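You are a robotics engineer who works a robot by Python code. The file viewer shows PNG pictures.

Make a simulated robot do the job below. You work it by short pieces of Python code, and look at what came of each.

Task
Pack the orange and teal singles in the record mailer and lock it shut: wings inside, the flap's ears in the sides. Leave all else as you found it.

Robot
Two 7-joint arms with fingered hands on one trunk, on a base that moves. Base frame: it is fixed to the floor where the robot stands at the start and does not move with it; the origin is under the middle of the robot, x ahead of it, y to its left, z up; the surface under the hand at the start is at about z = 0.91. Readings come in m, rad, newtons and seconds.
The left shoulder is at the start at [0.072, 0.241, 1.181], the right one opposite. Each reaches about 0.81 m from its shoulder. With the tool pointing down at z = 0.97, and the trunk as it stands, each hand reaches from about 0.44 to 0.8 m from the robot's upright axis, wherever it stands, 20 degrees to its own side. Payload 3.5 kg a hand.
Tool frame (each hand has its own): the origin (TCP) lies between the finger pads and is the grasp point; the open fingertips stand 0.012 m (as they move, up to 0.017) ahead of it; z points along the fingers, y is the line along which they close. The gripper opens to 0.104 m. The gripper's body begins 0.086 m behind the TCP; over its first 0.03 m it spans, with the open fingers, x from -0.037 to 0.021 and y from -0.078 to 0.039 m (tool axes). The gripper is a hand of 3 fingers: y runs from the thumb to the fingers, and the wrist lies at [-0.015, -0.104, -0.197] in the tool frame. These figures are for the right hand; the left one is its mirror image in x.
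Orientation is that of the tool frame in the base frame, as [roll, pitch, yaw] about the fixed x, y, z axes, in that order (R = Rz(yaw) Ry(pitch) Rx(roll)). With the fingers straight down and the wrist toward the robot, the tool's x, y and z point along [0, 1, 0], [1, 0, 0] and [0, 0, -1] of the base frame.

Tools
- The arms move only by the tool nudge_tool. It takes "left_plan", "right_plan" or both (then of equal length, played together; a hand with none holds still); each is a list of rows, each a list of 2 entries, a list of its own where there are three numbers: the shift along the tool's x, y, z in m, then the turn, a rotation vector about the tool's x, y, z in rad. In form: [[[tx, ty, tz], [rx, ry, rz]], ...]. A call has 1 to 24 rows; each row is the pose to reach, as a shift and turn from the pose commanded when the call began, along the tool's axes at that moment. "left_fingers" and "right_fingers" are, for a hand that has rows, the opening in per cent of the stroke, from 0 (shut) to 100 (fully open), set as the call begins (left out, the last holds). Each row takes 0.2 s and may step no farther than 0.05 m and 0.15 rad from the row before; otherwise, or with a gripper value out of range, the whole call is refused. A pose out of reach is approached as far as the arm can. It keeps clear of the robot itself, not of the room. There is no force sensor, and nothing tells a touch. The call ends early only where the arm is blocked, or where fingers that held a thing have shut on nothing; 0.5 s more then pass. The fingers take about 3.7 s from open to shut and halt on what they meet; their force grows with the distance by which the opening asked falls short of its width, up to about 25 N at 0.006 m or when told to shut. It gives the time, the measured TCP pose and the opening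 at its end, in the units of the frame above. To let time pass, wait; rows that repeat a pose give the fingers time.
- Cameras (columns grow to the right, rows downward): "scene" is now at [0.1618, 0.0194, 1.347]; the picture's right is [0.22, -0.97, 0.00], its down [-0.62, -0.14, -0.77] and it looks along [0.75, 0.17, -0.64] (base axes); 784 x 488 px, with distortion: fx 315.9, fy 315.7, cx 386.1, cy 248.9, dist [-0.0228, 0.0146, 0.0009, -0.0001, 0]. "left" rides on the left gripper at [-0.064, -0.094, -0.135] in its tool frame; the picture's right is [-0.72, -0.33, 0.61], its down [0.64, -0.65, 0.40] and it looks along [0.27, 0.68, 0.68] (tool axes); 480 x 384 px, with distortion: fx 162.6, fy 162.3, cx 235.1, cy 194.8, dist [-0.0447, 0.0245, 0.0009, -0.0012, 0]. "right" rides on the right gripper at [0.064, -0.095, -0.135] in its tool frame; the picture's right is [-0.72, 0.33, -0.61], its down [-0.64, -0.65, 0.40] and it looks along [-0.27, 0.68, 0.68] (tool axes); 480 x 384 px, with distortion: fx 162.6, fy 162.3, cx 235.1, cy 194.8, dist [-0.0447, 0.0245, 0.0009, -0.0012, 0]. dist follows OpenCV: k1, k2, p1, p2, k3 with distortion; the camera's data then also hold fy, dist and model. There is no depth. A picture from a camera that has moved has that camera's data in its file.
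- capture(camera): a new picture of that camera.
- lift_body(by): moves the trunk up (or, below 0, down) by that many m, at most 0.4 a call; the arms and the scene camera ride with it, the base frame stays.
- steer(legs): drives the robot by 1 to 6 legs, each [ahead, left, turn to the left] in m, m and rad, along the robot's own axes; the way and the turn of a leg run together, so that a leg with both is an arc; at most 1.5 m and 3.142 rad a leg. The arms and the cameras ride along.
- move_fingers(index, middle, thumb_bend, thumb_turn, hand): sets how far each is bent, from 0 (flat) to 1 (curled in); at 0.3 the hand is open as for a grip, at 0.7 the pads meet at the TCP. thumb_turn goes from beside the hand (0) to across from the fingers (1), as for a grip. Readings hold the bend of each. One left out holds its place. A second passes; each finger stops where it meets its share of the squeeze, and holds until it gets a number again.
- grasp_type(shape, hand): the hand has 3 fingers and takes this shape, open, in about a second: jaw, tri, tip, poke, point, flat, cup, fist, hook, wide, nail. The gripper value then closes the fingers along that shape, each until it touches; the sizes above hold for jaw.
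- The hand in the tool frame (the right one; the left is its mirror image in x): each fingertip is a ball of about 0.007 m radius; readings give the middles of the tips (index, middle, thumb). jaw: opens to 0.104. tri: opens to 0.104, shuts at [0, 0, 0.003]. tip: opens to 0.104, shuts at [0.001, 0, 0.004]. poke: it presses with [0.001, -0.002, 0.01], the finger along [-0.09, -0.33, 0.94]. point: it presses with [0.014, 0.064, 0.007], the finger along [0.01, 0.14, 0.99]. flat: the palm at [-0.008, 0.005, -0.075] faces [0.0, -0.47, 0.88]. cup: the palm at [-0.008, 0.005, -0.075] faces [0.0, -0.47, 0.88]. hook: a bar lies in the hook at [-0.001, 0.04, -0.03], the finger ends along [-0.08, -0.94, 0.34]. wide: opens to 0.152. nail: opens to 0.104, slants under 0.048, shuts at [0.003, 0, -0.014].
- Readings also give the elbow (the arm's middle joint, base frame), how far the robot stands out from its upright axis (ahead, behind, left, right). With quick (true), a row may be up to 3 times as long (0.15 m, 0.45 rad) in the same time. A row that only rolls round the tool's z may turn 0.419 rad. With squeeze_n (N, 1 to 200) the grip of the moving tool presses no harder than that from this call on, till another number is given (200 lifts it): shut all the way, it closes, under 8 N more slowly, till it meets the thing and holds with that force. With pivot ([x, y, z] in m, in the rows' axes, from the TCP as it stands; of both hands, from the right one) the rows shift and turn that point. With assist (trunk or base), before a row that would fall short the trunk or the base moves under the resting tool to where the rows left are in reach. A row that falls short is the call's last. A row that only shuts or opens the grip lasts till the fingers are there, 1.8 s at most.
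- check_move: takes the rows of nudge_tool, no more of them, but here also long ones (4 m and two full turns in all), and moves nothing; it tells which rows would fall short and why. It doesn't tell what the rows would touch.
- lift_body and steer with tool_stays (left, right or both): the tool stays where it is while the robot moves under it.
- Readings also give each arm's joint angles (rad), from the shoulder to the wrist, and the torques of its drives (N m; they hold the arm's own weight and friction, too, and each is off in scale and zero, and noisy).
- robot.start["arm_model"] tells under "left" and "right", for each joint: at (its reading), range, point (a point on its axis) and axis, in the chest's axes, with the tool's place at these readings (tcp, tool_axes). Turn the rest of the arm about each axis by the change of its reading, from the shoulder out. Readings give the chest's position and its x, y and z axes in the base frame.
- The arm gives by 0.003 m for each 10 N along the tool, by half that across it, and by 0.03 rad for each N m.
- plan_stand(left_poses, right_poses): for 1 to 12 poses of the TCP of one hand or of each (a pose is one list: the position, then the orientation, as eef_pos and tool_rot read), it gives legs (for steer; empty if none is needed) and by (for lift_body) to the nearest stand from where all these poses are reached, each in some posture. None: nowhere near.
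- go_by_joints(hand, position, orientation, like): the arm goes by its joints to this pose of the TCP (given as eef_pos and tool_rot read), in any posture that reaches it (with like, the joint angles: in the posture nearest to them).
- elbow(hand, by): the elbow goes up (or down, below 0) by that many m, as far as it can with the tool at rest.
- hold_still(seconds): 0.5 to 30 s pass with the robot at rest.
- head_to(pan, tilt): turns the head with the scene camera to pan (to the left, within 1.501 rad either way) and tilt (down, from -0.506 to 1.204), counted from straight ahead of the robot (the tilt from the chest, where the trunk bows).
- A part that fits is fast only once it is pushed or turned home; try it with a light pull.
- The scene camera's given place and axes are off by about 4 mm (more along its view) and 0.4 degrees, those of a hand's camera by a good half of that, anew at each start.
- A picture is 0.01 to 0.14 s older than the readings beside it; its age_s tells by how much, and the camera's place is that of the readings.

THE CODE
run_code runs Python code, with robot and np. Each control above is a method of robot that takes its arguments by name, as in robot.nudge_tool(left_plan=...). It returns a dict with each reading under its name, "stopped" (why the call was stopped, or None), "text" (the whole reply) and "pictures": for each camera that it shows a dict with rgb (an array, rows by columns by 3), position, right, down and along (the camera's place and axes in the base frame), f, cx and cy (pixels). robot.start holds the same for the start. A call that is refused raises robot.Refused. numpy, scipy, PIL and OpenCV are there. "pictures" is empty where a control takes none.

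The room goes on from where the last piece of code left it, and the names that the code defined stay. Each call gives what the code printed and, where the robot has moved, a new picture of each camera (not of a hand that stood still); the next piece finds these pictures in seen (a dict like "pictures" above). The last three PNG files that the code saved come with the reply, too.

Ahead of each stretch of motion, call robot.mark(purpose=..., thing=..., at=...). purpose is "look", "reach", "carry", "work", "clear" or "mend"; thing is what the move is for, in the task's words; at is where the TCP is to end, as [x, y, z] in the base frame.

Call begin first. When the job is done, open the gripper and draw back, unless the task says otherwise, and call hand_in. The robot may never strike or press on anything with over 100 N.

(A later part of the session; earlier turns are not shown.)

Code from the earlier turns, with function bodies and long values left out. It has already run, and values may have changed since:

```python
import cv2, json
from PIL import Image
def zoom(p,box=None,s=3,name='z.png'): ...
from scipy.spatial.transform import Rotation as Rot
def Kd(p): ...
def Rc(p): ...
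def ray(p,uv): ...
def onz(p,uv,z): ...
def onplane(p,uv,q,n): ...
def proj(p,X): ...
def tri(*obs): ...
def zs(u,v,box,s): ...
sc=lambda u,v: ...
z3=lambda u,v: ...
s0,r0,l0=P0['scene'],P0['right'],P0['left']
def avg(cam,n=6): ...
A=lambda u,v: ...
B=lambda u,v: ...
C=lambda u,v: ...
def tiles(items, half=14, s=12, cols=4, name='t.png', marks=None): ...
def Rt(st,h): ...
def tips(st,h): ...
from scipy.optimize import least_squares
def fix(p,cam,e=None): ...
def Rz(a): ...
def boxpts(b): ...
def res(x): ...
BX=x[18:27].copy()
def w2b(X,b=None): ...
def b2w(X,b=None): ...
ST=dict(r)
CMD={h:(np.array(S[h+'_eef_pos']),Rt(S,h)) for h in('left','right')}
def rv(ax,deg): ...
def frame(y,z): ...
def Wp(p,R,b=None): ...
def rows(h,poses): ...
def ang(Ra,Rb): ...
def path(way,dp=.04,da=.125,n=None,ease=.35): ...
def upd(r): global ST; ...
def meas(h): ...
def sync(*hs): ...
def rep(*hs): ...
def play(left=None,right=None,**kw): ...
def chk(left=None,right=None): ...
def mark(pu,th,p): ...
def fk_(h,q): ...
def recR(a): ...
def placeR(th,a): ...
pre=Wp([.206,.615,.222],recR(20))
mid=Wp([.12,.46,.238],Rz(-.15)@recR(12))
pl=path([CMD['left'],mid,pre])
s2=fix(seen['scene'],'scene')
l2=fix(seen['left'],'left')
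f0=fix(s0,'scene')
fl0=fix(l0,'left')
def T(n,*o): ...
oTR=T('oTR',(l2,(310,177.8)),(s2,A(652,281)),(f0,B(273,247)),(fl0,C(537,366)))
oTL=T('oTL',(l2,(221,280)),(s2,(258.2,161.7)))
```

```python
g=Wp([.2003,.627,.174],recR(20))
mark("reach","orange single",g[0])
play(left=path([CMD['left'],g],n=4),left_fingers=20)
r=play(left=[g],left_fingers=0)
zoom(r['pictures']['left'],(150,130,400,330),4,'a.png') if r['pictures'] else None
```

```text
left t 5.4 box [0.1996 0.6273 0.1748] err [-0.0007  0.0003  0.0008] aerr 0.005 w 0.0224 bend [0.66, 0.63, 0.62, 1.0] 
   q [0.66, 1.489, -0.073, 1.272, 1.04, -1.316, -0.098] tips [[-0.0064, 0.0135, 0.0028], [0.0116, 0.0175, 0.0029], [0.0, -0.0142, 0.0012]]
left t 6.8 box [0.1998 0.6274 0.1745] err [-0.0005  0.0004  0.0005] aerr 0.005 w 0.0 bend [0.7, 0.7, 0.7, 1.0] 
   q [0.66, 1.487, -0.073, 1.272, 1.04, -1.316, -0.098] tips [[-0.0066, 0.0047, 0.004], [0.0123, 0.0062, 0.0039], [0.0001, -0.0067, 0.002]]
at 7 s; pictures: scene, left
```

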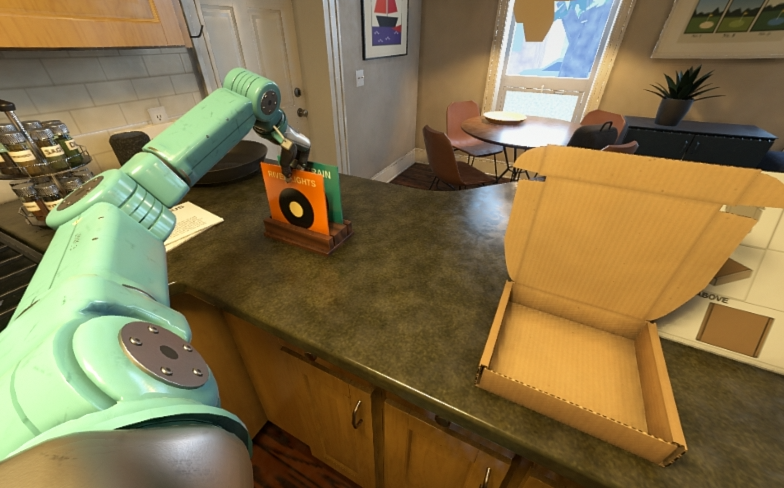

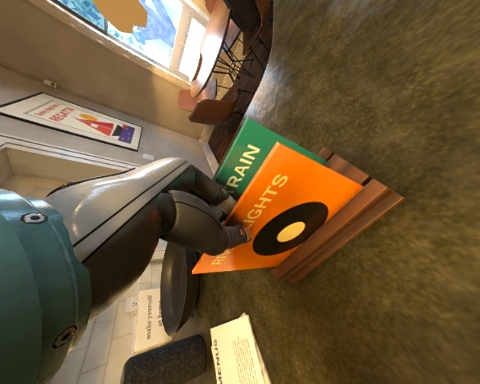

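```python
def sheet(g,u):
    G=np.array([[u,v,z] for v in np.linspace(.535,.719,13) for z in np.linspace(.010,.194,13)])
    return (b2w(G)-g[0])@g[1]
REC=sheet(g,.1995)
def dbox(P,lo,hi): return np.linalg.norm(np.maximum(np.maximum(np.array(lo)-P,P-np.array(hi)),0),axis=1).min()
OBS={'rack':([.17,.52,0],[.29,.74,.042]),'teal':([.258,.535,0],[.262,.72,.195]),'lid':([.213,-.158,.049],[.218,.158,.315]),'lw':([0,.109,0],[.219,.121,.049]),'fw':([0,-.12,0],[.006,.12,.049]),'rw':([0,-.121,0],[.219,-.109,.049])}
def audit(pl):
    for p,R in pl:
        P=w2b(p+REC@R.T);print(w2b(p),'zmin %.3f'%P[:,2].min(),{k:round(float(dbox(P,*o)),3) for k,o in OBS.items()},'wrist',w2b(p+R@[.015,-.104,-.197]))
def sl(Ra,Rb,f): return Ra@Rot.from_rotvec(Rot.from_matrix(Ra.T@Rb).as_rotvec()*f).as_matrix()
Ra,Rb=recR(20),placeR(30,20)
hov=Wp([.107,.055,.135],Rb)
def carry(u,end):
    up=[Wp([u,.627,z],Ra) for z in(.186,.206)]
    return up+path([up[-1],Wp([u-.002,.622,.228],Ra),Wp([.15,.48,.24],sl(Ra,Rb,.3)),Wp([.095,.27,.215],sl(Ra,Rb,.8)),Wp([.10,.13,.175],Rb)]+end,dp=.042,da=.135)
pl=carry(.2003,[hov]);print(len(pl));audit(pl);print(chk(left=pl))
```

```text
21
[0.2003 0.627  0.186 ] zmin 0.022 {'rack': 0.0, 'teal': 0.058, 'lid': 0.377, 'lw': 0.414, 'fw': 0.458, 'rw': 0.644} wrist [0.0963 0.5737 0.3762]
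[0.2003 0.627  0.206 ] zmin 0.042 {'rack': 0.0, 'teal': 0.058, 'lid': 0.377, 'lw': 0.414, 'fw': 0.458, 'rw': 0.644} wrist [0.0963 0.5737 0.3962]
[0.1967 0.6177 0.2298] zmin 0.066 {'rack': 0.024, 'teal': 0.061, 'lid': 0.368, 'lw': 0.405, 'fw': 0.448, 'rw': 0.635} wrist [0.092  0.5652 0.42  ]
[0.184  0.5825 0.2359] zmin 0.068 {'rack': 0.026, 'teal': 0.057, 'lid': 0.325, 'lw': 0.362, 'fw': 0.404, 'rw': 0.592} wrist [0.0656 0.5502 0.4224]
[0.1732 0.5514 0.2382] zmin 0.067 {'rack': 0.025, 'teal': 0.051, 'lid': 0.287, 'lw': 0.323, 'fw': 0.363, 'rw': 0.552} wrist [0.0424 0.542  0.4188]
[0.163  0.5211 0.2394] zmin 0.067 {'rack': 0.025, 'teal': 0.045, 'lid': 0.252, 'lw': 0.286, 'fw': 0.324, 'rw': 0.515} wrist [0.0223 0.5353 0.4122]
[0.1531 0.4901 0.24  ] zmin 0.068 {'rack': 0.026, 'teal': 0.041, 'lid': 0.218, 'lw': 0.249, 'fw': 0.286, 'rw': 0.477} wrist [0.0052 0.5283 0.4029]
[0.1431 0.4583 0.2397] zmin 0.070 {'rack': 0.048, 'teal': 0.059, 'lid': 0.188, 'lw': 0.213, 'fw': 0.247, 'rw': 0.439} wrist [-0.009   0.5204  0.3908]
[0.1331 0.4297 0.2382] zmin 0.072 {'rack': 0.09, 'teal': 0.079, 'lid': 0.167, 'lw': 0.182, 'fw': 0.212, 'rw': 0.406} wrist [-0.0201  0.5153  0.3763]
[0.1233 0.403  0.2357] zmin 0.076 {'rack': 0.13, 'teal': 0.101, 'lid': 0.155, 'lw': 0.155, 'fw': 0.18, 'rw': 0.375} wrist [-0.0277  0.5111  0.3597]
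[0.1141 0.3767 0.2325] zmin 0.079 {'rack': 0.166, 'teal': 0.124, 'lid': 0.141, 'lw': 0.13, 'fw': 0.15, 'rw': 0.347} wrist [-0.0315  0.5063  0.3415]
[0.1059 0.3497 0.2284] zmin 0.084 {'rack': 0.199, 'teal': 0.151, 'lid': 0.118, 'lw': 0.108, 'fw': 0.123, 'rw': 0.319} wrist [-0.0313  0.4991  0.3216]
[0.0994 0.3204 0.2236] zmin 0.088 {'rack': 0.229, 'teal': 0.182, 'lid': 0.085, 'lw': 0.088, 'fw': 0.098, 'rw': 0.289} wrist [-0.0269  0.4877  0.3003]
[0.0955 0.2868 0.2178] zmin 0.094 {'rack': 0.256, 'teal': 0.219, 'lid': 0.041, 'lw': 0.073, 'fw': 0.08, 'rw': 0.257} wrist [-0.0175  0.4699  0.2774]
[0.0952 0.2487 0.2109] zmin 0.099 {'rack': 0.289, 'teal': 0.261, 'lid': 0.01, 'lw': 0.054, 'fw': 0.074, 'rw': 0.22} wrist [-0.0025  0.445   0.2528]
[0.0962 0.2113 0.2017] zmin 0.102 {'rack': 0.324, 'teal': 0.304, 'lid': 0.014, 'lw': 0.057, 'fw': 0.067, 'rw': 0.186} wrist [0.0165 0.4184 0.2269]
[0.0978 0.1732 0.1903] zmin 0.102 {'rack': 0.361, 'teal': 0.347, 'lid': 0.019, 'lw': 0.082, 'fw': 0.058, 'rw': 0.15} wrist [0.0351 0.3872 0.2021]
[0.0997 0.1357 0.1772] zmin 0.094 {'rack': 0.394, 'teal': 0.387, 'lid': 0.021, 'lw': 0.097, 'fw': 0.046, 'rw': 0.113} wrist [0.0462 0.3524 0.1824]
[0.1023 0.0994 0.1611] zmin 0.078 {'rack': 0.423, 'teal': 0.423, 'lid': 0.019, 'lw': 0.101, 'fw': 0.03, 'rw': 0.073} wrist [0.049  0.3162 0.1661]
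[0.1053 0.0701 0.1444] zmin 0.062 {'rack': 0.446, 'teal': 0.451, 'lid': 0.016, 'lw': 0.101, 'fw': 0.015, 'rw': 0.04} wrist [0.052  0.2869 0.1495]
[0.107 0.055 0.135] zmin 0.052 {'rack': 0.459, 'teal': 0.466, 'lid': 0.014, 'lw': 0.101, 'fw': 0.01, 'rw': 0.023} wrist [0.0537 0.2718 0.1401]
every row is in reach
left fingertips at the last pose, as now bent (base frame): [[0.541, 0.159, 1.045], [0.556, 0.17, 1.049], [0.544, 0.169, 1.036]]
at 7 s; pictures: scene
```

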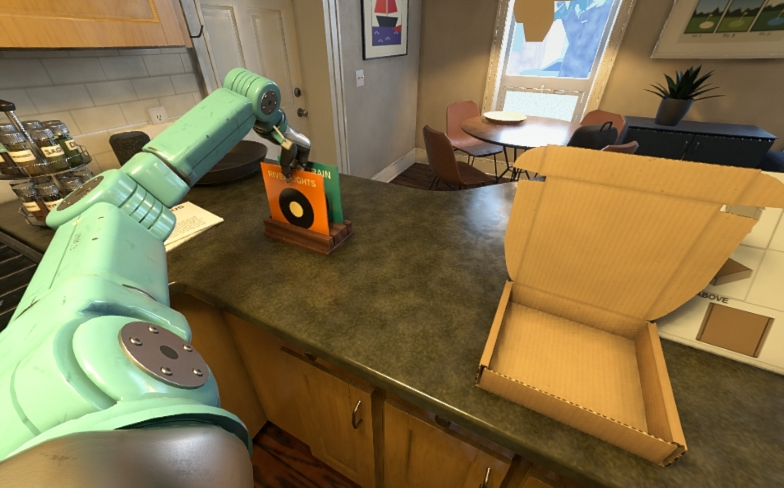

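```python
def carry(u,end):
    up=[Wp([u,.627,z],Ra) for z in(.186,.206)]
    return up+path([up[-1],Wp([u-.002,.622,.228],Ra),Wp([.14,.48,.24],sl(Ra,Rb,.3)),Wp([.075,.27,.222],sl(Ra,Rb,.82))]+end,dp=.042,da=.135)
hov=Wp([.09,.085,.175],Rb)
pl=carry(.2003,[hov]);print(len(pl))
mark("carry","orange single",b2w([.109,.04,.085]))
r=play(left=pl)
```

```text
20
left t 11.8 box [0.0884 0.0852 0.1736] err [-0.0016  0.0002 -0.0014] aerr 0.007 w 0.0 bend [0.7, 0.7, 0.71, 1.0] 
   q [0.431, 0.237, 0.305, 2.028, 1.553, -1.18, -0.937] tips [[-0.0066, 0.0047, 0.004], [0.011, 0.0069, 0.0047], [0.0001, -0.0067, 0.002]]
at 12 s; pictures: scene, left
```

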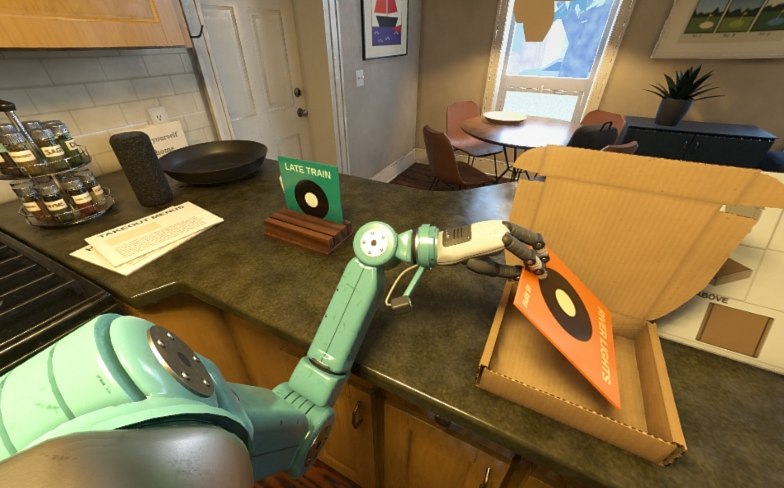

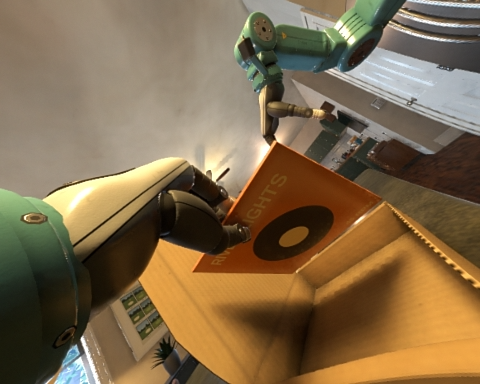

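```python
s3=fix(seen['scene'],'scene');l3=fix(seen['left'],'left');ST3=ST
p,R=meas('left');cor=p+REC[[0,12,156,168]]@R.T
print(w2b(cor))
tiles([(q,c,n,proj(q,cor)) for q,n in((s3,'s'),(l3,'l')) for c in proj(q,cor)],half=19,s=9,name='a.png')
zoom(s3,(340,200,640,420),4,'b.png')
```

```text
[[-0.0032 -0.0564  0.0903]
 [-0.0037  0.1025  0.1831]
 [ 0.1808 -0.0556  0.0901]
 [ 0.1803  0.1033  0.1828]]
at 12 s; pictures: a.png, b.png
```

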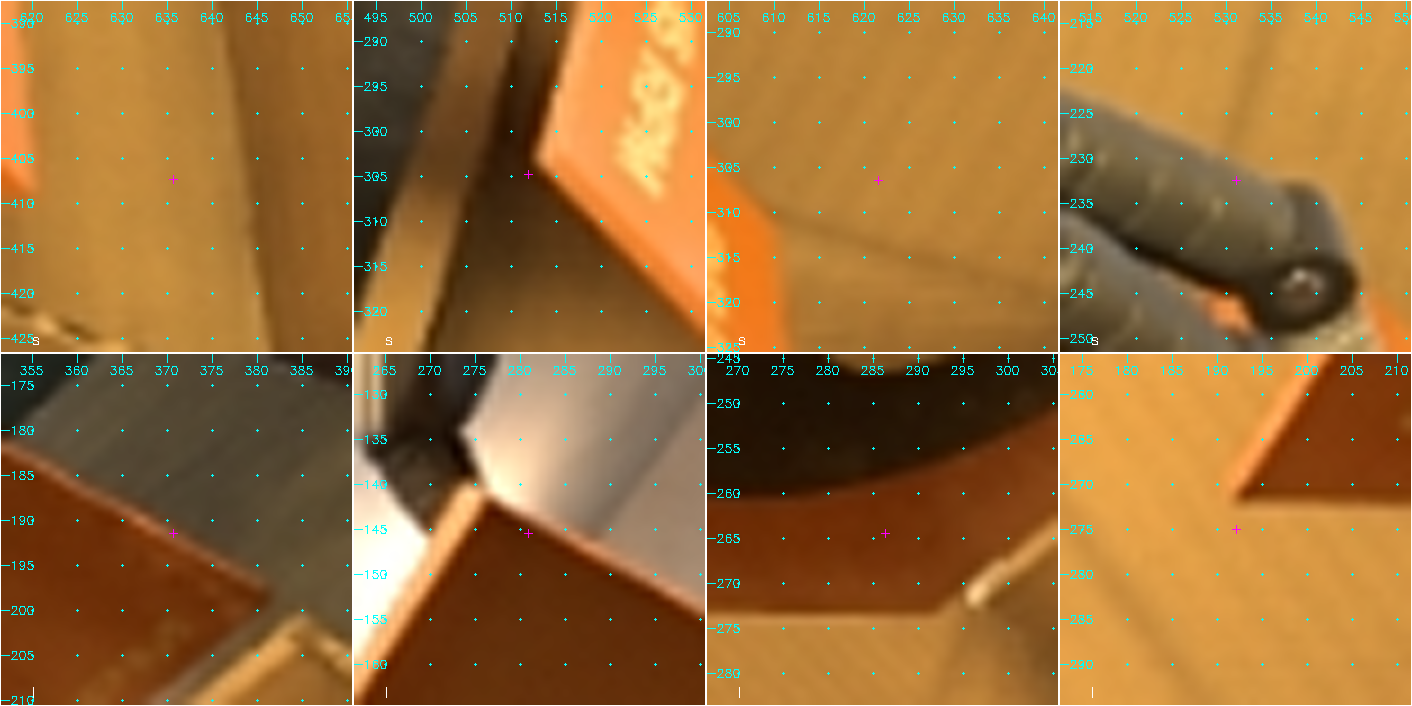

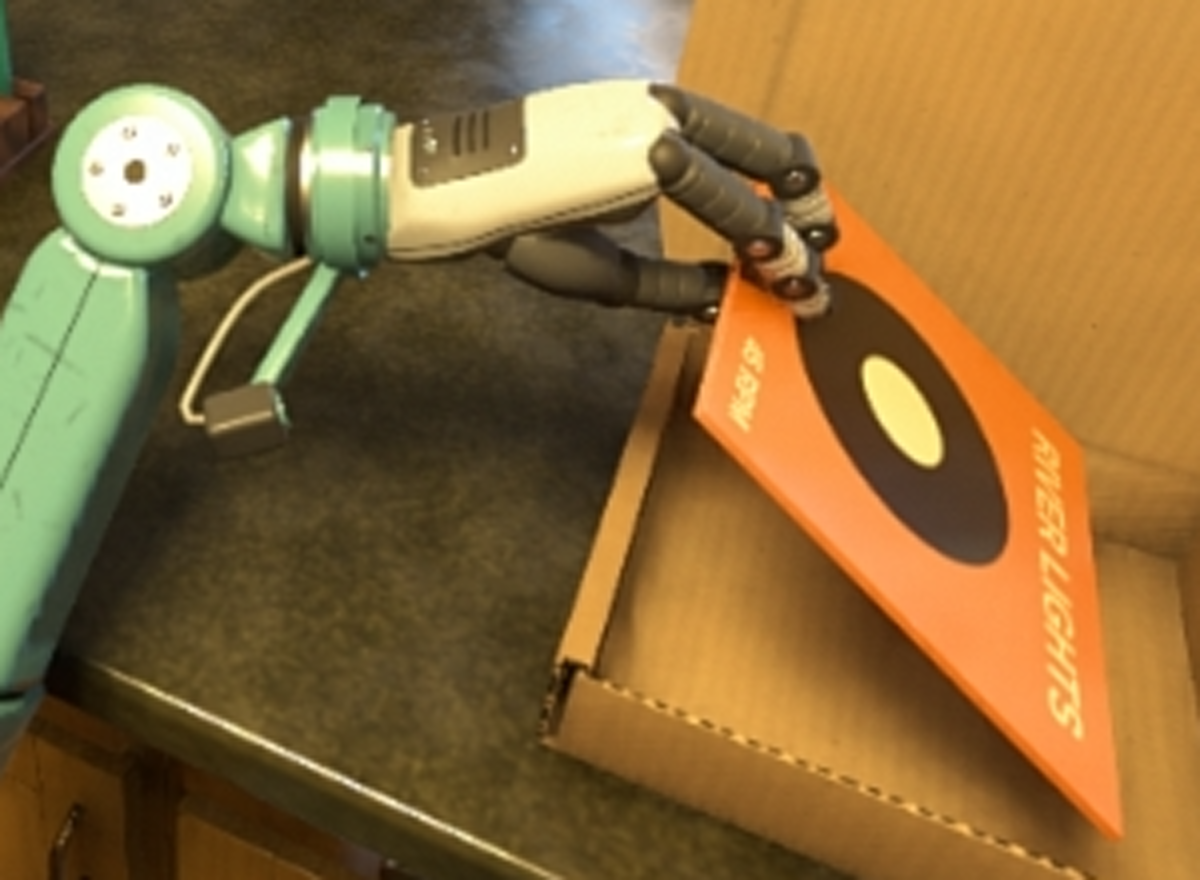

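```python
D=lambda u,v: zs(u,v,(340,200),4)
def fitrec(obs,REC):
    p,R=meas('left');c=REC[[0,12,156,168]]
    def f(x):
        X=p+(c@Rot.from_rotvec(x[3:]).as_matrix().T+x[:3])@R.T
        return np.concatenate([proj(q,X[i])[0]-uv for q,i,uv in obs]+[x[:3]/.003])
    s=least_squares(f,np.zeros(6));x=s.x;print(x,s.fun)
    N=REC@Rot.from_rotvec(x[3:]).as_matrix().T+x[:3];print(w2b(p+N[[0,12,156,168]]@R.T));return N
REC0=REC.copy()
REC=fitrec([(s3,0,D(1119,837)),(s3,1,D(696,413)),(s3,2,D(1082,450)),(l3,0,(382,198.3)),(l3,1,(275,140.7)),(l3,3,(191.3,271.3)),(l3,2,(295,273.5))],REC0)
```

```text
[-0.      0.0021 -0.0012  0.118  -0.0107  0.0314] [ 0.3554  1.5385  0.3748 -1.3316 -0.1892 -0.1511  1.1911 -0.2127  0.1626  0.1376  0.3041  0.9598 -2.8173  0.0801 -0.0065  0.7088 -0.4081]
[[-0.0055 -0.0451  0.0776]
 [-0.0039  0.1014  0.1889]
 [ 0.1785 -0.0448  0.0746]
 [ 0.1801  0.1016  0.1859]]
at 12 s; pictures: none, as the robot has not moved
```

```python
def lay(u,z0,dv=0,dz=0):
    a=Wp([u,.027+dv,.103+z0+dz],Rb)
    p1=path([CMD['left'],Wp([u-.002,.052+dv,.148+z0],Rb),a],dp=.025)
    T_=[(.034,.087,33,.03),(.041,.076,38,.08),(.048,.064,44,.135),(.055,.053,50,.19),(.063,.044,55,.24),(.071,.039,59,.30),(.079,.038,61,.35),(.085,.040,62,.35),(.092,.050,62,.35),(.103,.068,62,.35)]
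    p2=[]
    for v,z,th,o in T_:
        R=placeR(th,20);p2.append(Wp(np.array([u,v,z])-R@[0,-.0067-.054*o,.002],R))
    return p1,p2
p1,p2=lay(.113,0)
print(len(p1),chk(left=p1+p2))
mark("carry","orange single",p2[-3][0])
play(left=p1)
r=play(left=p2,left_fingers=35)
```

```text
6 every row is in reach
left fingertips at the last pose, as now bent (base frame): [[0.536, 0.186, 0.987], [0.552, 0.193, 0.994], [0.538, 0.199, 0.985]]
left t 13.5 box [0.1124 0.0275 0.1035] err [-0.0006  0.0005  0.0005] aerr 0.004 w 0.0 bend [0.7, 0.7, 0.71, 1.0] 
   q [0.41, 0.211, 0.106, 1.805, 1.604, -0.991, -1.229] tips [[-0.0066, 0.0047, 0.004], [0.0095, 0.0057, 0.0043], [0.0001, -0.0067, 0.002]]
left t 15.9 box [0.1114 0.0804 0.081 ] err [-0.001  -0.0009 -0.0007] aerr 0.004 w 0.0367 bend [0.56, 0.56, 0.55, 1.0] 
   q [0.543, 0.52, -0.033, 1.948, 1.276, -1.234, -0.838] tips [[-0.0061, 0.0251, 0.0039], [0.0113, 0.0252, 0.0043], [0.0001, -0.0258, 0.0039]]
at 16 s; pictures: scene, left
```

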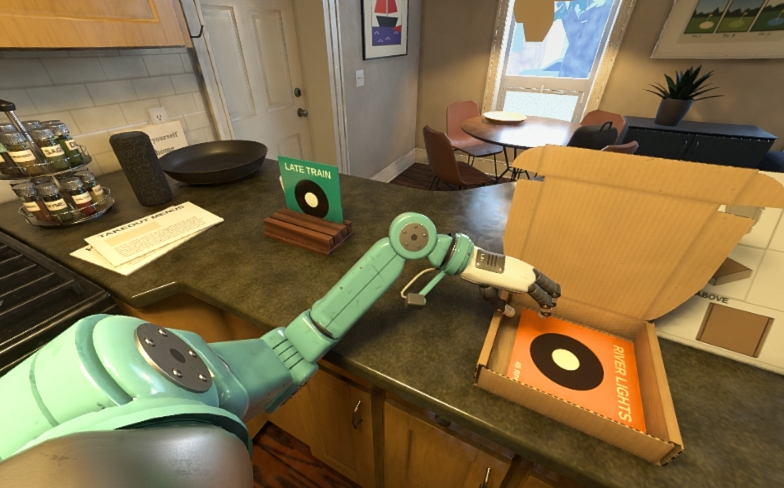

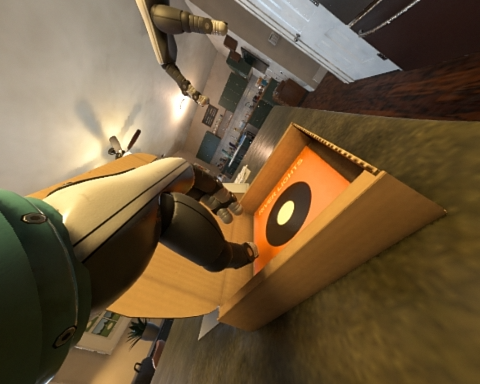

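```python
s4=fix(seen['scene'],'scene');l4=fix(seen['left'],'left');ST4=ST;raw4=dict(seen)
BX0=BX.copy()
def track(pa,ba,pb):
    bp=boxpts(ba);K=list(bp);X=np.array([bp[k] for k in K]);ua=proj(pa,X).astype(np.float32)
    ga,gb=[cv2.cvtColor(np.asarray(q['rgb']).astype(np.uint8),cv2.COLOR_RGB2GRAY) for q in(pa,pb)]
    ub,st,er=cv2.calcOpticalFlowPyrLK(ga,gb,ua[:,None],None,winSize=(13,13),maxLevel=2);ub=ub[:,0]
    def f(x):
        b=ba.copy();b[:3]+=x;q=boxpts(b);return (proj(pb,[q[k] for k in K])-ub).ravel()
    s=least_squares(f,np.zeros(3),loss='cauchy',f_scale=.5);print(s.fun.round(1));b=ba.copy();b[:3]+=s.x;print('shift',w2b([b[0],b[1],b[3]],ba),s.x[2]);return b
B1=track(s2,BX0,s4)
zoom(s4,(440,230,720,480),4,'a.png');zoom(l4,(180,100,480,350),4,'b.png')
```

```text
[ -0.1   0.    0.1   0.  -27.  -30.    0.2  -0.2  -0.3  -0.2   0.2   0.1  -0.    0.   -0.    0.   -6.6 -15.1  -0.   -0.2]
shift [-0.0004  0.0032  0.    ] -0.0035780747912313696
at 16 s; pictures: a.png, b.png
```

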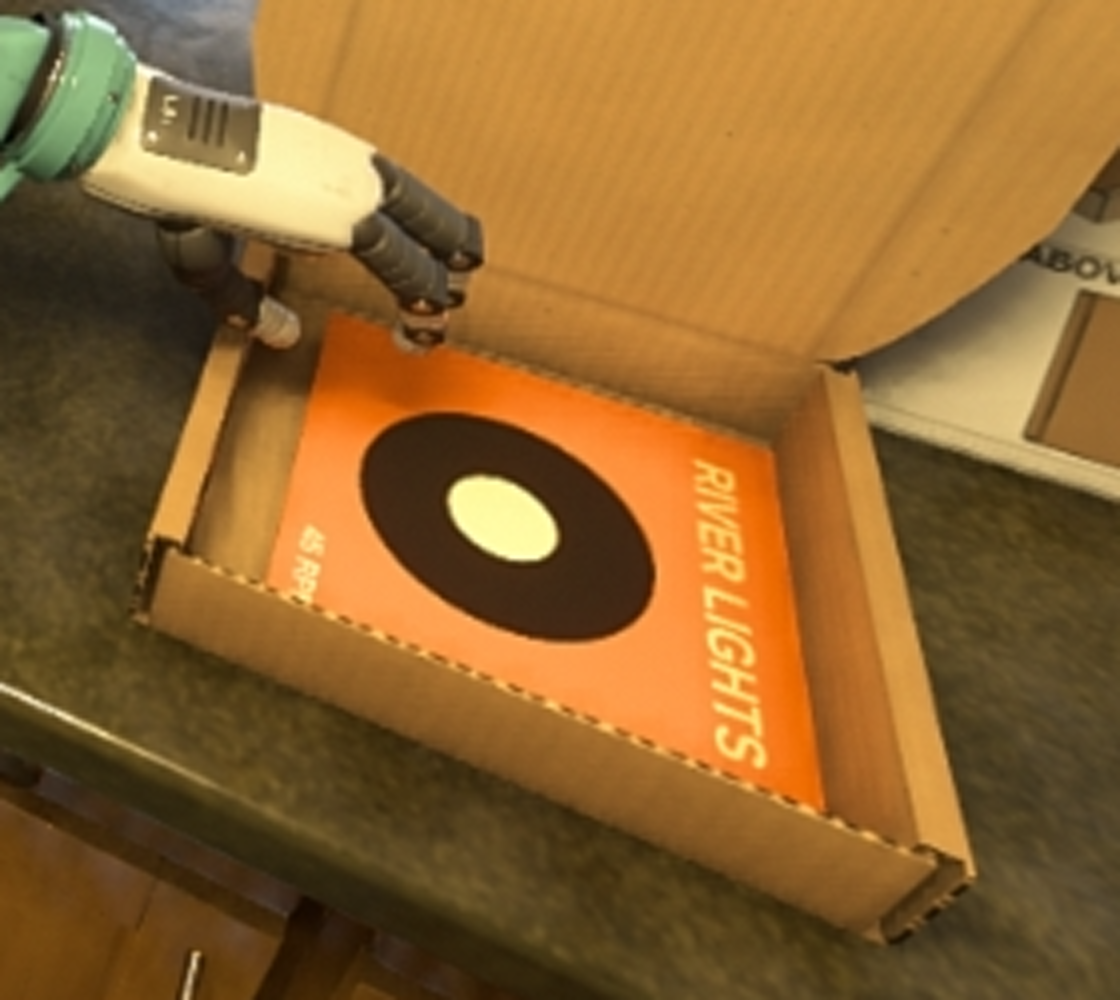

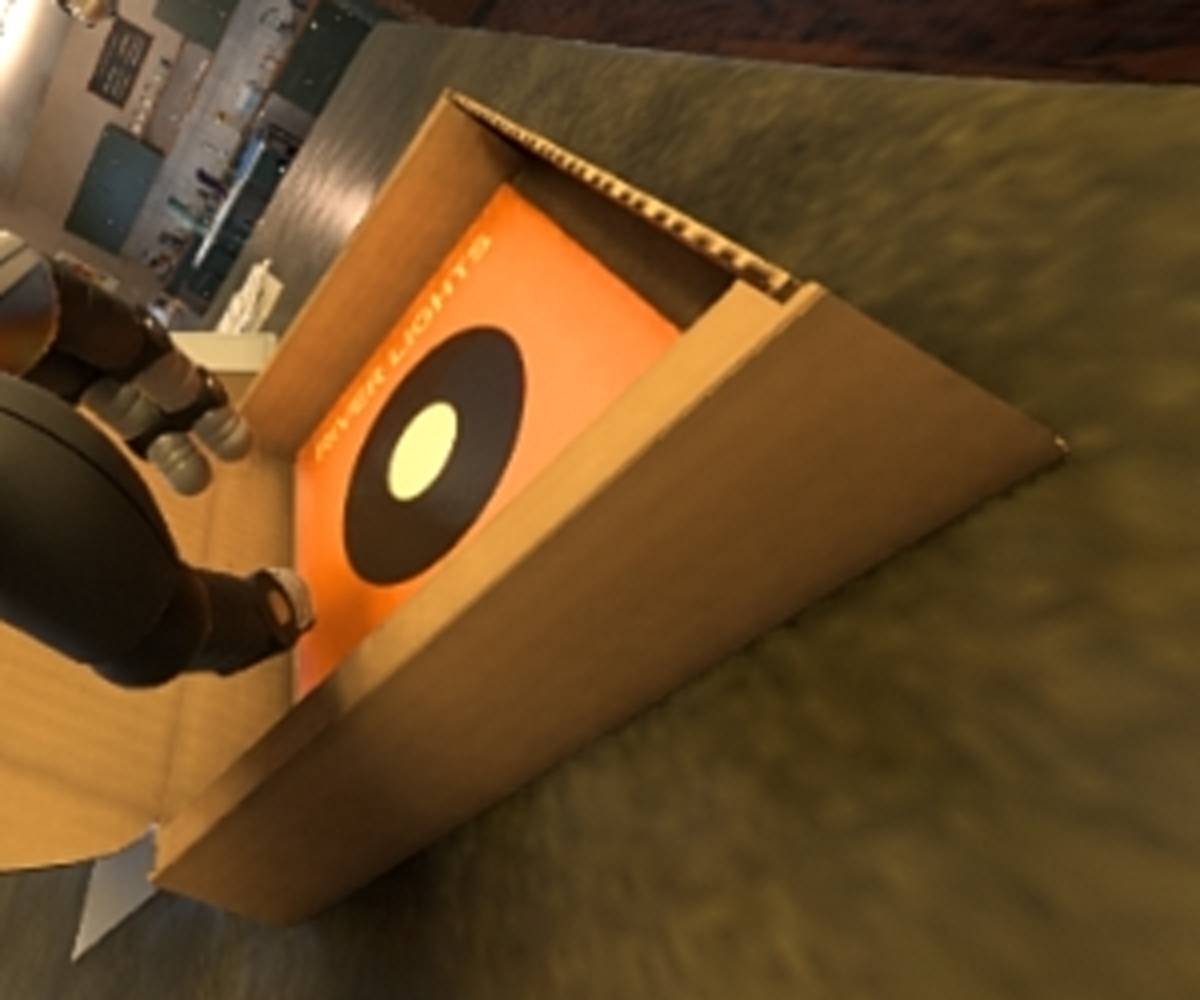

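```python
E=lambda u,v: zs(u,v,(440,230),4);F=lambda u,v: zs(u,v,(180,100),4)
for uv in [(773,449),(329,314),(268,578),(826,808)]: print(w2b(onz(s4,E(*uv),B1[3]+.006),B1))
for uv in [(506,181),(297,457),(684,331)]: print(w2b(onz(l4,F(*uv),B1[3]+.006),B1))
bp=boxpts(B1)
tiles([(l4,proj(l4,bp[k])[0],k,proj(l4,list(bp.values()))) for k in ['OFLt','OFLb','OFRt','OBLt','IFLt','OBRt']],name='a.png',cols=3)
# the flat lid seen square on
def ortho(p,O,ex,ey,w,h,res=.0003):
    gx,gy=np.meshgrid(np.arange(int(w/res))*res,np.arange(int(h/res))*res)
    X=np.array(O)+gx[...,None]*np.array(ex)+gy[...,None]*np.array(ey)
    Xc=(X-p['position'])@Rc(p);xn=Xc[...,0]/Xc[...,2];yn=Xc[...,1]/Xc[...,2];r2=xn*xn+yn*yn;k1,k2,p1,p2,_=p['dist'];f=1+k1*r2+k2*r2*r2
    u=p['f']*(xn*f+2*p1*xn*yn+p2*(r2+2*xn*xn))+p['cx'];v=p['fy']*(yn*f+p1*(r2+2*yn*yn)+2*p2*xn*yn)+p['cy']
    return cv2.remap(np.asarray(p['rgb']).astype(np.uint8),u.astype(np.float32),v.astype(np.float32),cv2.INTER_CUBIC)
im=ortho(f0,b2w([.2145,.17,.33]),Rz(BX[2])@[0,-1,0],[0,0,-1],.34,.31)
for v in np.arange(-.16,.161,.02):
    for z in np.arange(.04,.33,.02): cv2.circle(im,(int((.17-v)/.0003),int((.33-z)/.0003)),2,(0,255,255),-1)
    cv2.putText(im,'%d'%round(v*1000),(int((.17-v)/.0003)-12,15),0,.45,(0,255,255))
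for z in np.arange(.04,.33,.02): cv2.putText(im,'%d'%round(z*1000),(0,int((.33-z)/.0003)+4),0,.45,(0,255,255))
Image.fromarray(im).save('b.png')
```

```text
[ 0.2049 -0.1069  0.006 ]
[0.2001 0.0769 0.006 ]
[0.0384 0.0758 0.006 ]
[ 0.0368 -0.1067  0.006 ]
[ 0.0188 -0.1138  0.006 ]
[ 0.2084 -0.1133  0.006 ]
[0.0188 0.0493 0.006 ]
at 16 s; pictures: a.png, b.png
```

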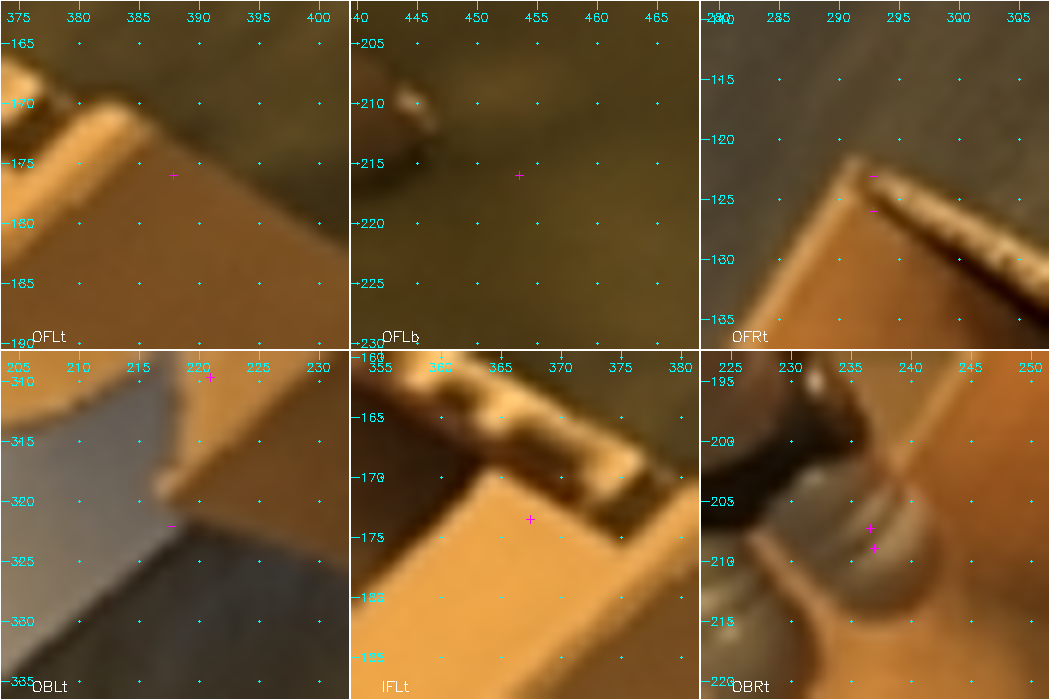

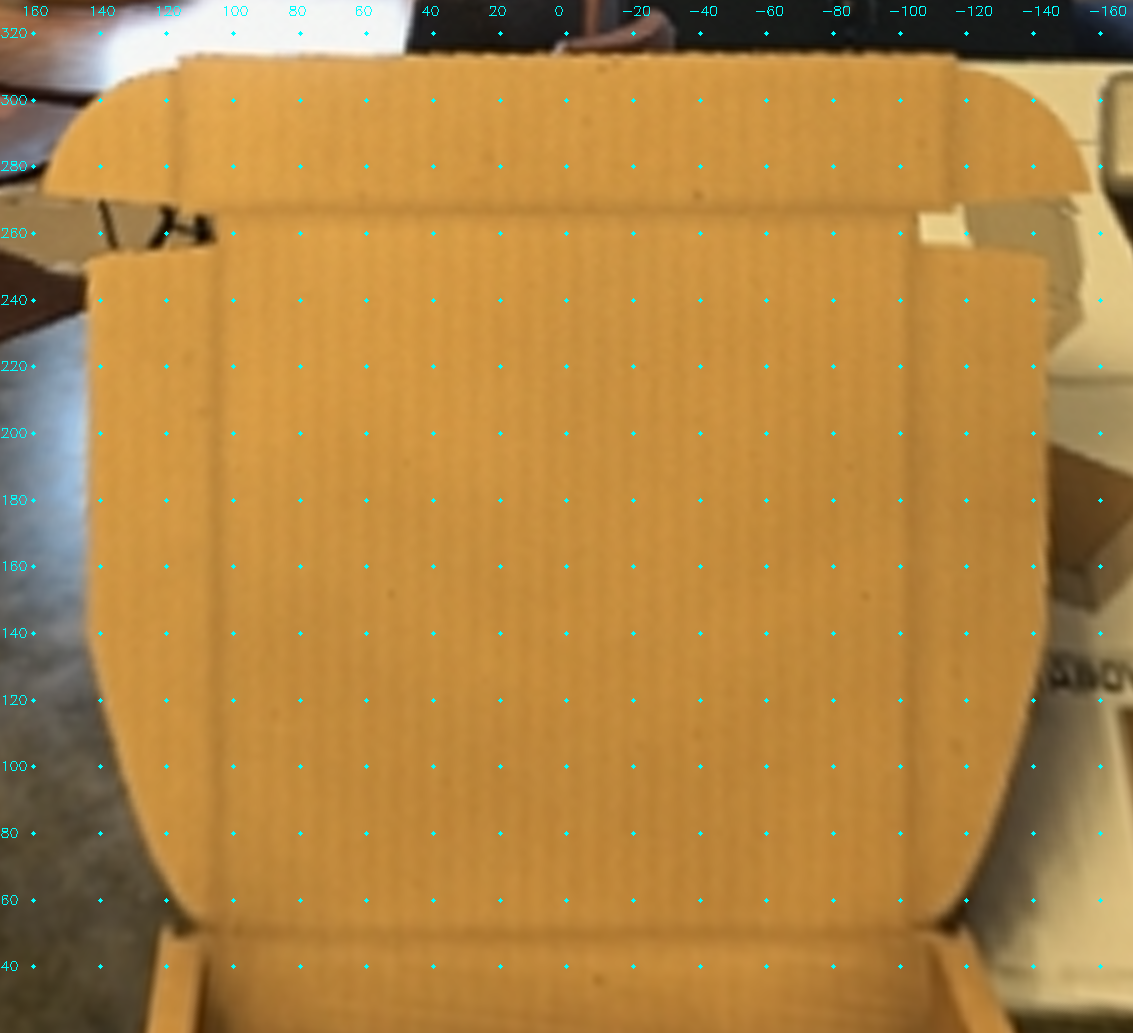

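```python
g=Wp([.2598,.627,.174],Ra)
mark("reach","teal single",g[0])
pl=path([CMD['left'],Wp([.112,.14,.14],sl(placeR(62,20),Ra,.08)),Wp([.17,.40,.228],sl(placeR(62,20),Ra,.72)),Wp([.252,.59,.218],Ra),g],dp=.042,da=.135)
print(len(pl));print(np.array([w2b(p) for p,R in pl[-8:]]))
play(left=pl,left_fingers=28)
r=play(left=[g],left_fingers=0)
```

```text
18
[[0.1744 0.4134 0.228 ]
 [0.1897 0.4505 0.2274]
 [0.207  0.4867 0.2263]
 [0.2247 0.5227 0.2245]
 [0.2413 0.5592 0.2217]
 [0.2536 0.5965 0.2154]
 [0.2583 0.6177 0.1894]
 [0.2598 0.627  0.174 ]]
left t 19.9 box [0.2595 0.628  0.1751] err [-0.0003  0.001   0.0011] aerr 0.006 w 0.028 bend [0.59, 0.58, 0.59, 1.0] 
   q [1.332, 1.114, -0.253, 0.848, 0.593, -1.386, -0.403] tips [[-0.0049, 0.0213, 0.0037], [0.0111, 0.0213, 0.0039], [0.0004, -0.0228, 0.0029]]
left t 22.0 box [0.2598 0.6278 0.1752] err [0.     0.0008 0.0012] aerr 0.006 w 0.0 bend [0.71, 0.7, 0.7, 1.0] 
   q [1.33, 1.114, -0.251, 0.852, 0.595, -1.384, -0.403] tips [[-0.008, 0.0054, 0.0033], [0.0143, 0.0055, 0.004], [0.0003, -0.0068, 0.003]]
at 22 s; pictures: scene, left
```

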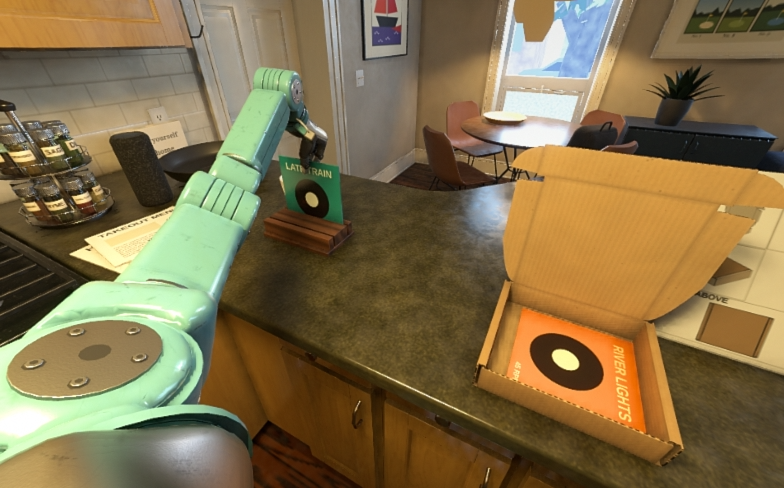

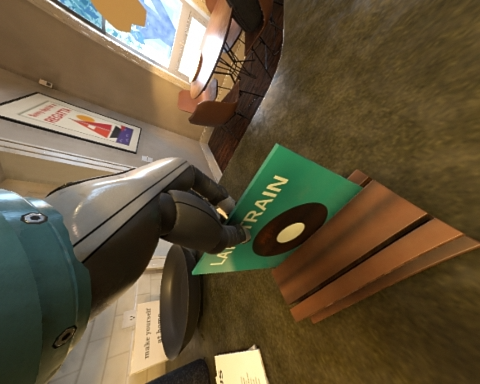

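```python
raw5=dict(seen);ST5=ST
pl=carry(.2598,[hov]);print(len(pl),chk(left=pl))
mark("carry","teal single",b2w([.109,.04,.085]))
r=play(left=pl)
s6=fix(robot.capture(camera='scene')['pictures']['scene'],'scene');l6=fix(robot.capture(camera='left')['pictures']['left'],'left');ST6=ST
p,R=meas('left');cor=p+REC[[0,12,156,168]]@R.T
tiles([(q,c,n,proj(q,cor)) for q,n in((s6,'s'),(l6,'l')) for c in proj(q,cor)],half=19,s=9,name='a.png')
```

```text
20 every row is in reach
left fingertips at the last pose, as now bent (base frame): [[0.513, 0.181, 1.085], [0.531, 0.194, 1.089], [0.517, 0.191, 1.076]]
left t 26.6 box [0.0896 0.0862 0.1763] err [-0.0004  0.0012  0.0013] aerr 0.004 w 0.0 bend [0.7, 0.7, 0.7, 1.0] 
   q [0.449, 0.216, 0.326, 2.028, 1.541, -1.211, -0.927] tips [[-0.005, 0.0056, 0.0039], [0.0112, 0.0048, 0.0033], [0.0003, -0.0068, 0.003]]
at 27 s; pictures: scene, left, a.png
```

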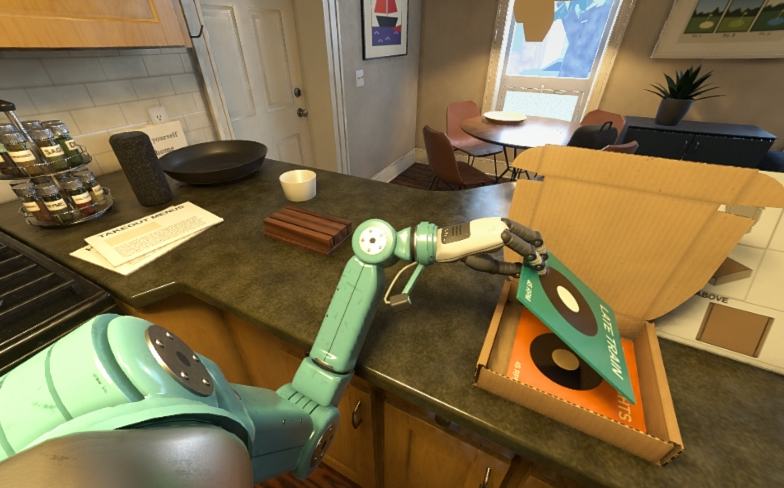

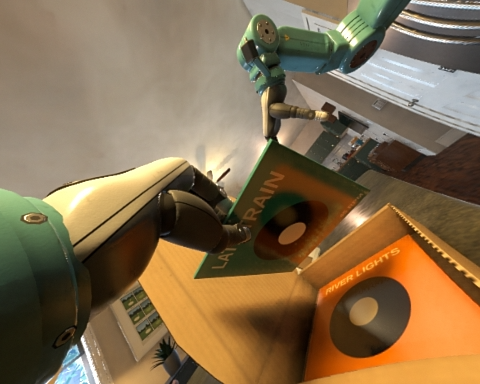

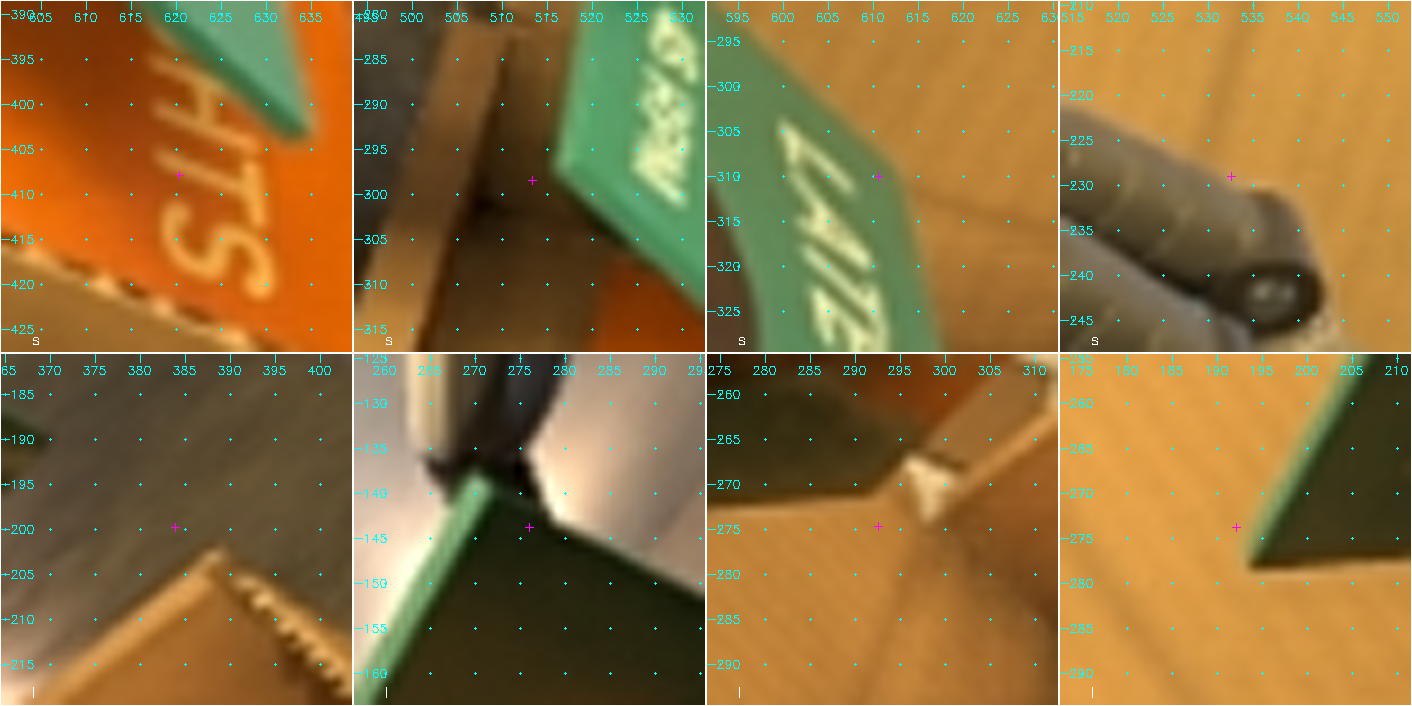

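```python
REC=fitrec([(s6,0,(635.3,404)),(s6,1,(515.8,298)),(s6,2,(612.3,309.5)),(l6,0,(370,191.5)),(l6,1,(270.5,138)),(l6,3,(193,278)),(l6,2,(292,271))],REC0)
```

```text
[-0.0007  0.003  -0.0029  0.0824 -0.0068 -0.0591] [ 0.2077  0.6645  0.6835 -2.1517  0.6904 -0.6807  1.3699 -1.1444  1.3027  0.5099 -1.0867  0.8891 -0.7796  0.829  -0.2324  1.0031 -0.97  ]
[[-0.0054 -0.0535  0.0969]
 [-0.0035  0.1004  0.1976]
 [ 0.1779 -0.0463  0.0825]
 [ 0.1797  0.1077  0.1832]]
at 27 s; pictures: none, as the robot has not moved
```

```python
BX=B1.copy()
ph=np.radians(34);far=np.array([0,-.099,.0095]);e=np.array([0,np.cos(ph),np.sin(ph)])*.184
tgt=b2w(np.array([far+[.0185,0,0],far+e+[.0185,0,0],far+[.2025,0,0],far+e+[.2025,0,0]]))
c=REC[[0,12,156,168]]
Rq=Rot.align_vectors(tgt-tgt.mean(0),c-c.mean(0))[0].as_matrix();pq=tgt.mean(0)-Rq@c.mean(0)
Rqb=Rz(BX[2]).T@Rq;print(w2b(pq),'wrist',w2b(pq+Rq@[.015,-.104,-.197]))
u=w2b(pq)[0]
p1=path([CMD['left'],Wp(w2b(pq)+[-.002,.022,.045],Rqb),(pq,Rq)],dp=.025)
T_=[(.041,.087,33,.03),(.046,.078,39,.08),(.052,.067,45,.135),(.058,.057,51,.19),(.065,.049,57,.24),(.073,.045,62,.30),(.081,.044,65,.35),(.087,.047,66,.35),(.093,.056,66,.35),(.103,.075,66,.35)]
p2=[]
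for i,(v,z,th,o) in enumerate(T_):
    R=placeR(th,20)@sl(Rb.T@Rqb,np.eye(3),min(1,i/5));p2.append(Wp(np.array([u,v,z])-R@[0,-.0067-.054*o,.002],R))
mark("carry","teal single",p2[-3][0])
play(left=p1)
r=play(left=p2,left_fingers=35)
```

```text
[0.1124 0.0358 0.0981] wrist [0.0672 0.2544 0.1023]
STOPPED: stopped in row 5 (left hand): the arm was blocked; the commanded pose is now the measured one
left t 29.0 box [0.1066 0.0397 0.1138] err [-0.0058  0.0039  0.0156] aerr 0.014 w 0.0 bend [0.7, 0.7, 0.7, 1.0] 
   q [0.414, 0.22, 0.157, 1.824, 1.644, -1.079, -1.293] tips [[-0.005, 0.0056, 0.0039], [0.0114, 0.0053, 0.0041], [0.0003, -0.0068, 0.003]]
clock: 29.0
left_eef_pos: [0.5476, 0.156, 1.0231]
left_tool_rot: [2.054, -0.259, 0.637]
left_width: 0.0
left_shape: jaw
left_bend: [0.7, 0.7, 0.7, 1.0]
left_fingertips: [[-0.005, 0.0056, 0.0039], [0.0114, 0.0053, 0.0041], [0.0003, -0.0068, 0.003]]
left_joint angles: [0.414, 0.22, 0.157, 1.824, 1.644, -1.079, -1.293]
left_joint torques: [8.44, 2.57, 1.56, 3.97, 0.83, 0.61, -0.07]
left_elbow: [0.178, 0.3091, 0.9042]
right_eef_pos: [0.513, -0.0625, 1.1327]
right_tool_rot: [3.141, 0.0, 1.571]
right_width: 0.1035
right_shape: jaw
right_bend: [0.3, 0.3, 0.3, 0.97]
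right_fingertips: [[0.0058, 0.0578, 0.0025], [-0.0101, 0.0587, 0.0038], [-0.0005, -0.0596, 0.0024]]
right_joint angles: [1.859, 0.403, -1.236, 1.817, -1.997, 1.785, -1.854]
right_joint torques: [12.27, -0.09, 4.27, -0.5, -0.54, -0.2, 0.11]
right_elbow: [0.3546, -0.3359, 1.2303]
left joints allow a turn about the tool's z of: [4.712, -0.873]
trunk travel left (down, up): [-0.277, 0.477]
robot x, y, heading: [0.0019, 0.0005, 0.005]
stands out: [0.589, 0.24, 0.398, 0.398]
chest position: [0.0528, -0.0007, 1.1838]
chest axes: [[0.9893, -0.0002, -0.1459], [0.0003, 1.0, 0.0002], [0.1459, -0.0002, 0.9893]]
head pan, tilt: [0.848, 0.6]
stopped in row 5 (left hand): the arm was blocked; the commanded pose is now the measured one
Traceback (most recent call last):
  File "code23", line 15, in <module>
    play(left=p1)
    ~~~~^^^^^^^^^
  File "code8", line 60, in play
    if bad: print(r['text']);raise RuntimeError('fell short')
                             ^^^^^^^^^^^^^^^^^^^^^^^^^^^^^^^^
RuntimeError: fell short
at 29 s; pictures: scene, left
```

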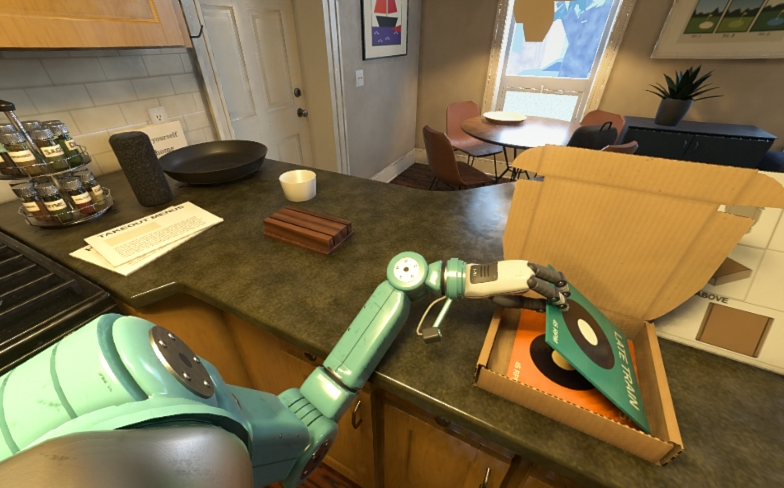

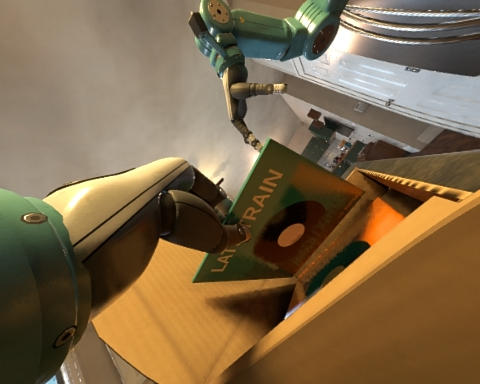

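```python
def armpts(h,st=None,q=None):
    st=ST if st is None else st
    C_=np.array(st['chest axes']).T;c=np.array(st['chest position'])
    p,R,P=fk_(h,st[h+'_joint angles'] if q is None else q)
    return np.array([c+C_@a for a in P+[p]])
print(w2b(armpts('left')))
mark("mend","teal single",CMD['left'][0])
r=upd(robot.elbow(hand='left',by=.10));rep('left');print(w2b(armpts('left')))
s7=fix(robot.capture(camera='scene')['pictures']['scene'],'scene');l7=fix(robot.capture(camera='left')['pictures']['left'],'left');ST7=ST
p,R=meas('left');cor=p+REC[[0,12,156,168]]@R.T
tiles([(q,c,n,proj(q,cor)) for q,n in((s7,'s'),(l7,'l')) for c in proj(q,cor)],half=19,s=9,name='a.png')
track(s4,B1,s7)
```

```text
[[-0.3319  0.223   0.2716]
 [-0.3082  0.2857  0.2716]
 [-0.2795  0.2959  0.1864]
 [-0.1852  0.3144 -0.0038]
 [-0.096   0.2972  0.0186]
 [ 0.0606  0.2569  0.1171]
 [ 0.0731  0.204   0.1255]
 [ 0.1068  0.0381  0.1132]]
left t 30.5 box [0.107 0.039 0.113] err [ 0.0005 -0.0007 -0.0008] aerr 0.003 w 0.0 bend [0.7, 0.71, 0.7, 1.0] 
   q [0.545, 0.871, -0.503, 1.826, 2.569, -0.449, -1.81] tips [[-0.0053, 0.0061, 0.0038], [0.0134, 0.0043, 0.0037], [0.0005, -0.0079, 0.0026]]
[[-0.3319  0.2232  0.2713]
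 [-0.3082  0.2859  0.2713]
 [-0.2627  0.3427  0.2176]
 [-0.1339  0.4572  0.0922]
 [-0.0584  0.402   0.0891]
 [ 0.0604  0.2573  0.1174]
 [ 0.073   0.2045  0.126 ]
 [ 0.1069  0.0385  0.1141]]
[-0.1  0.   0.   0.   4.5 -6.  -0.  -0.1 -0.2 -0.1  0.1  0.  -0.1 -0.   0.2  0.  37.9 -4.  -0.  -0. ]
shift [-0.0001  0.0003  0.    ] 0.00034920844936245745
at 31 s; pictures: scene, a.png
```

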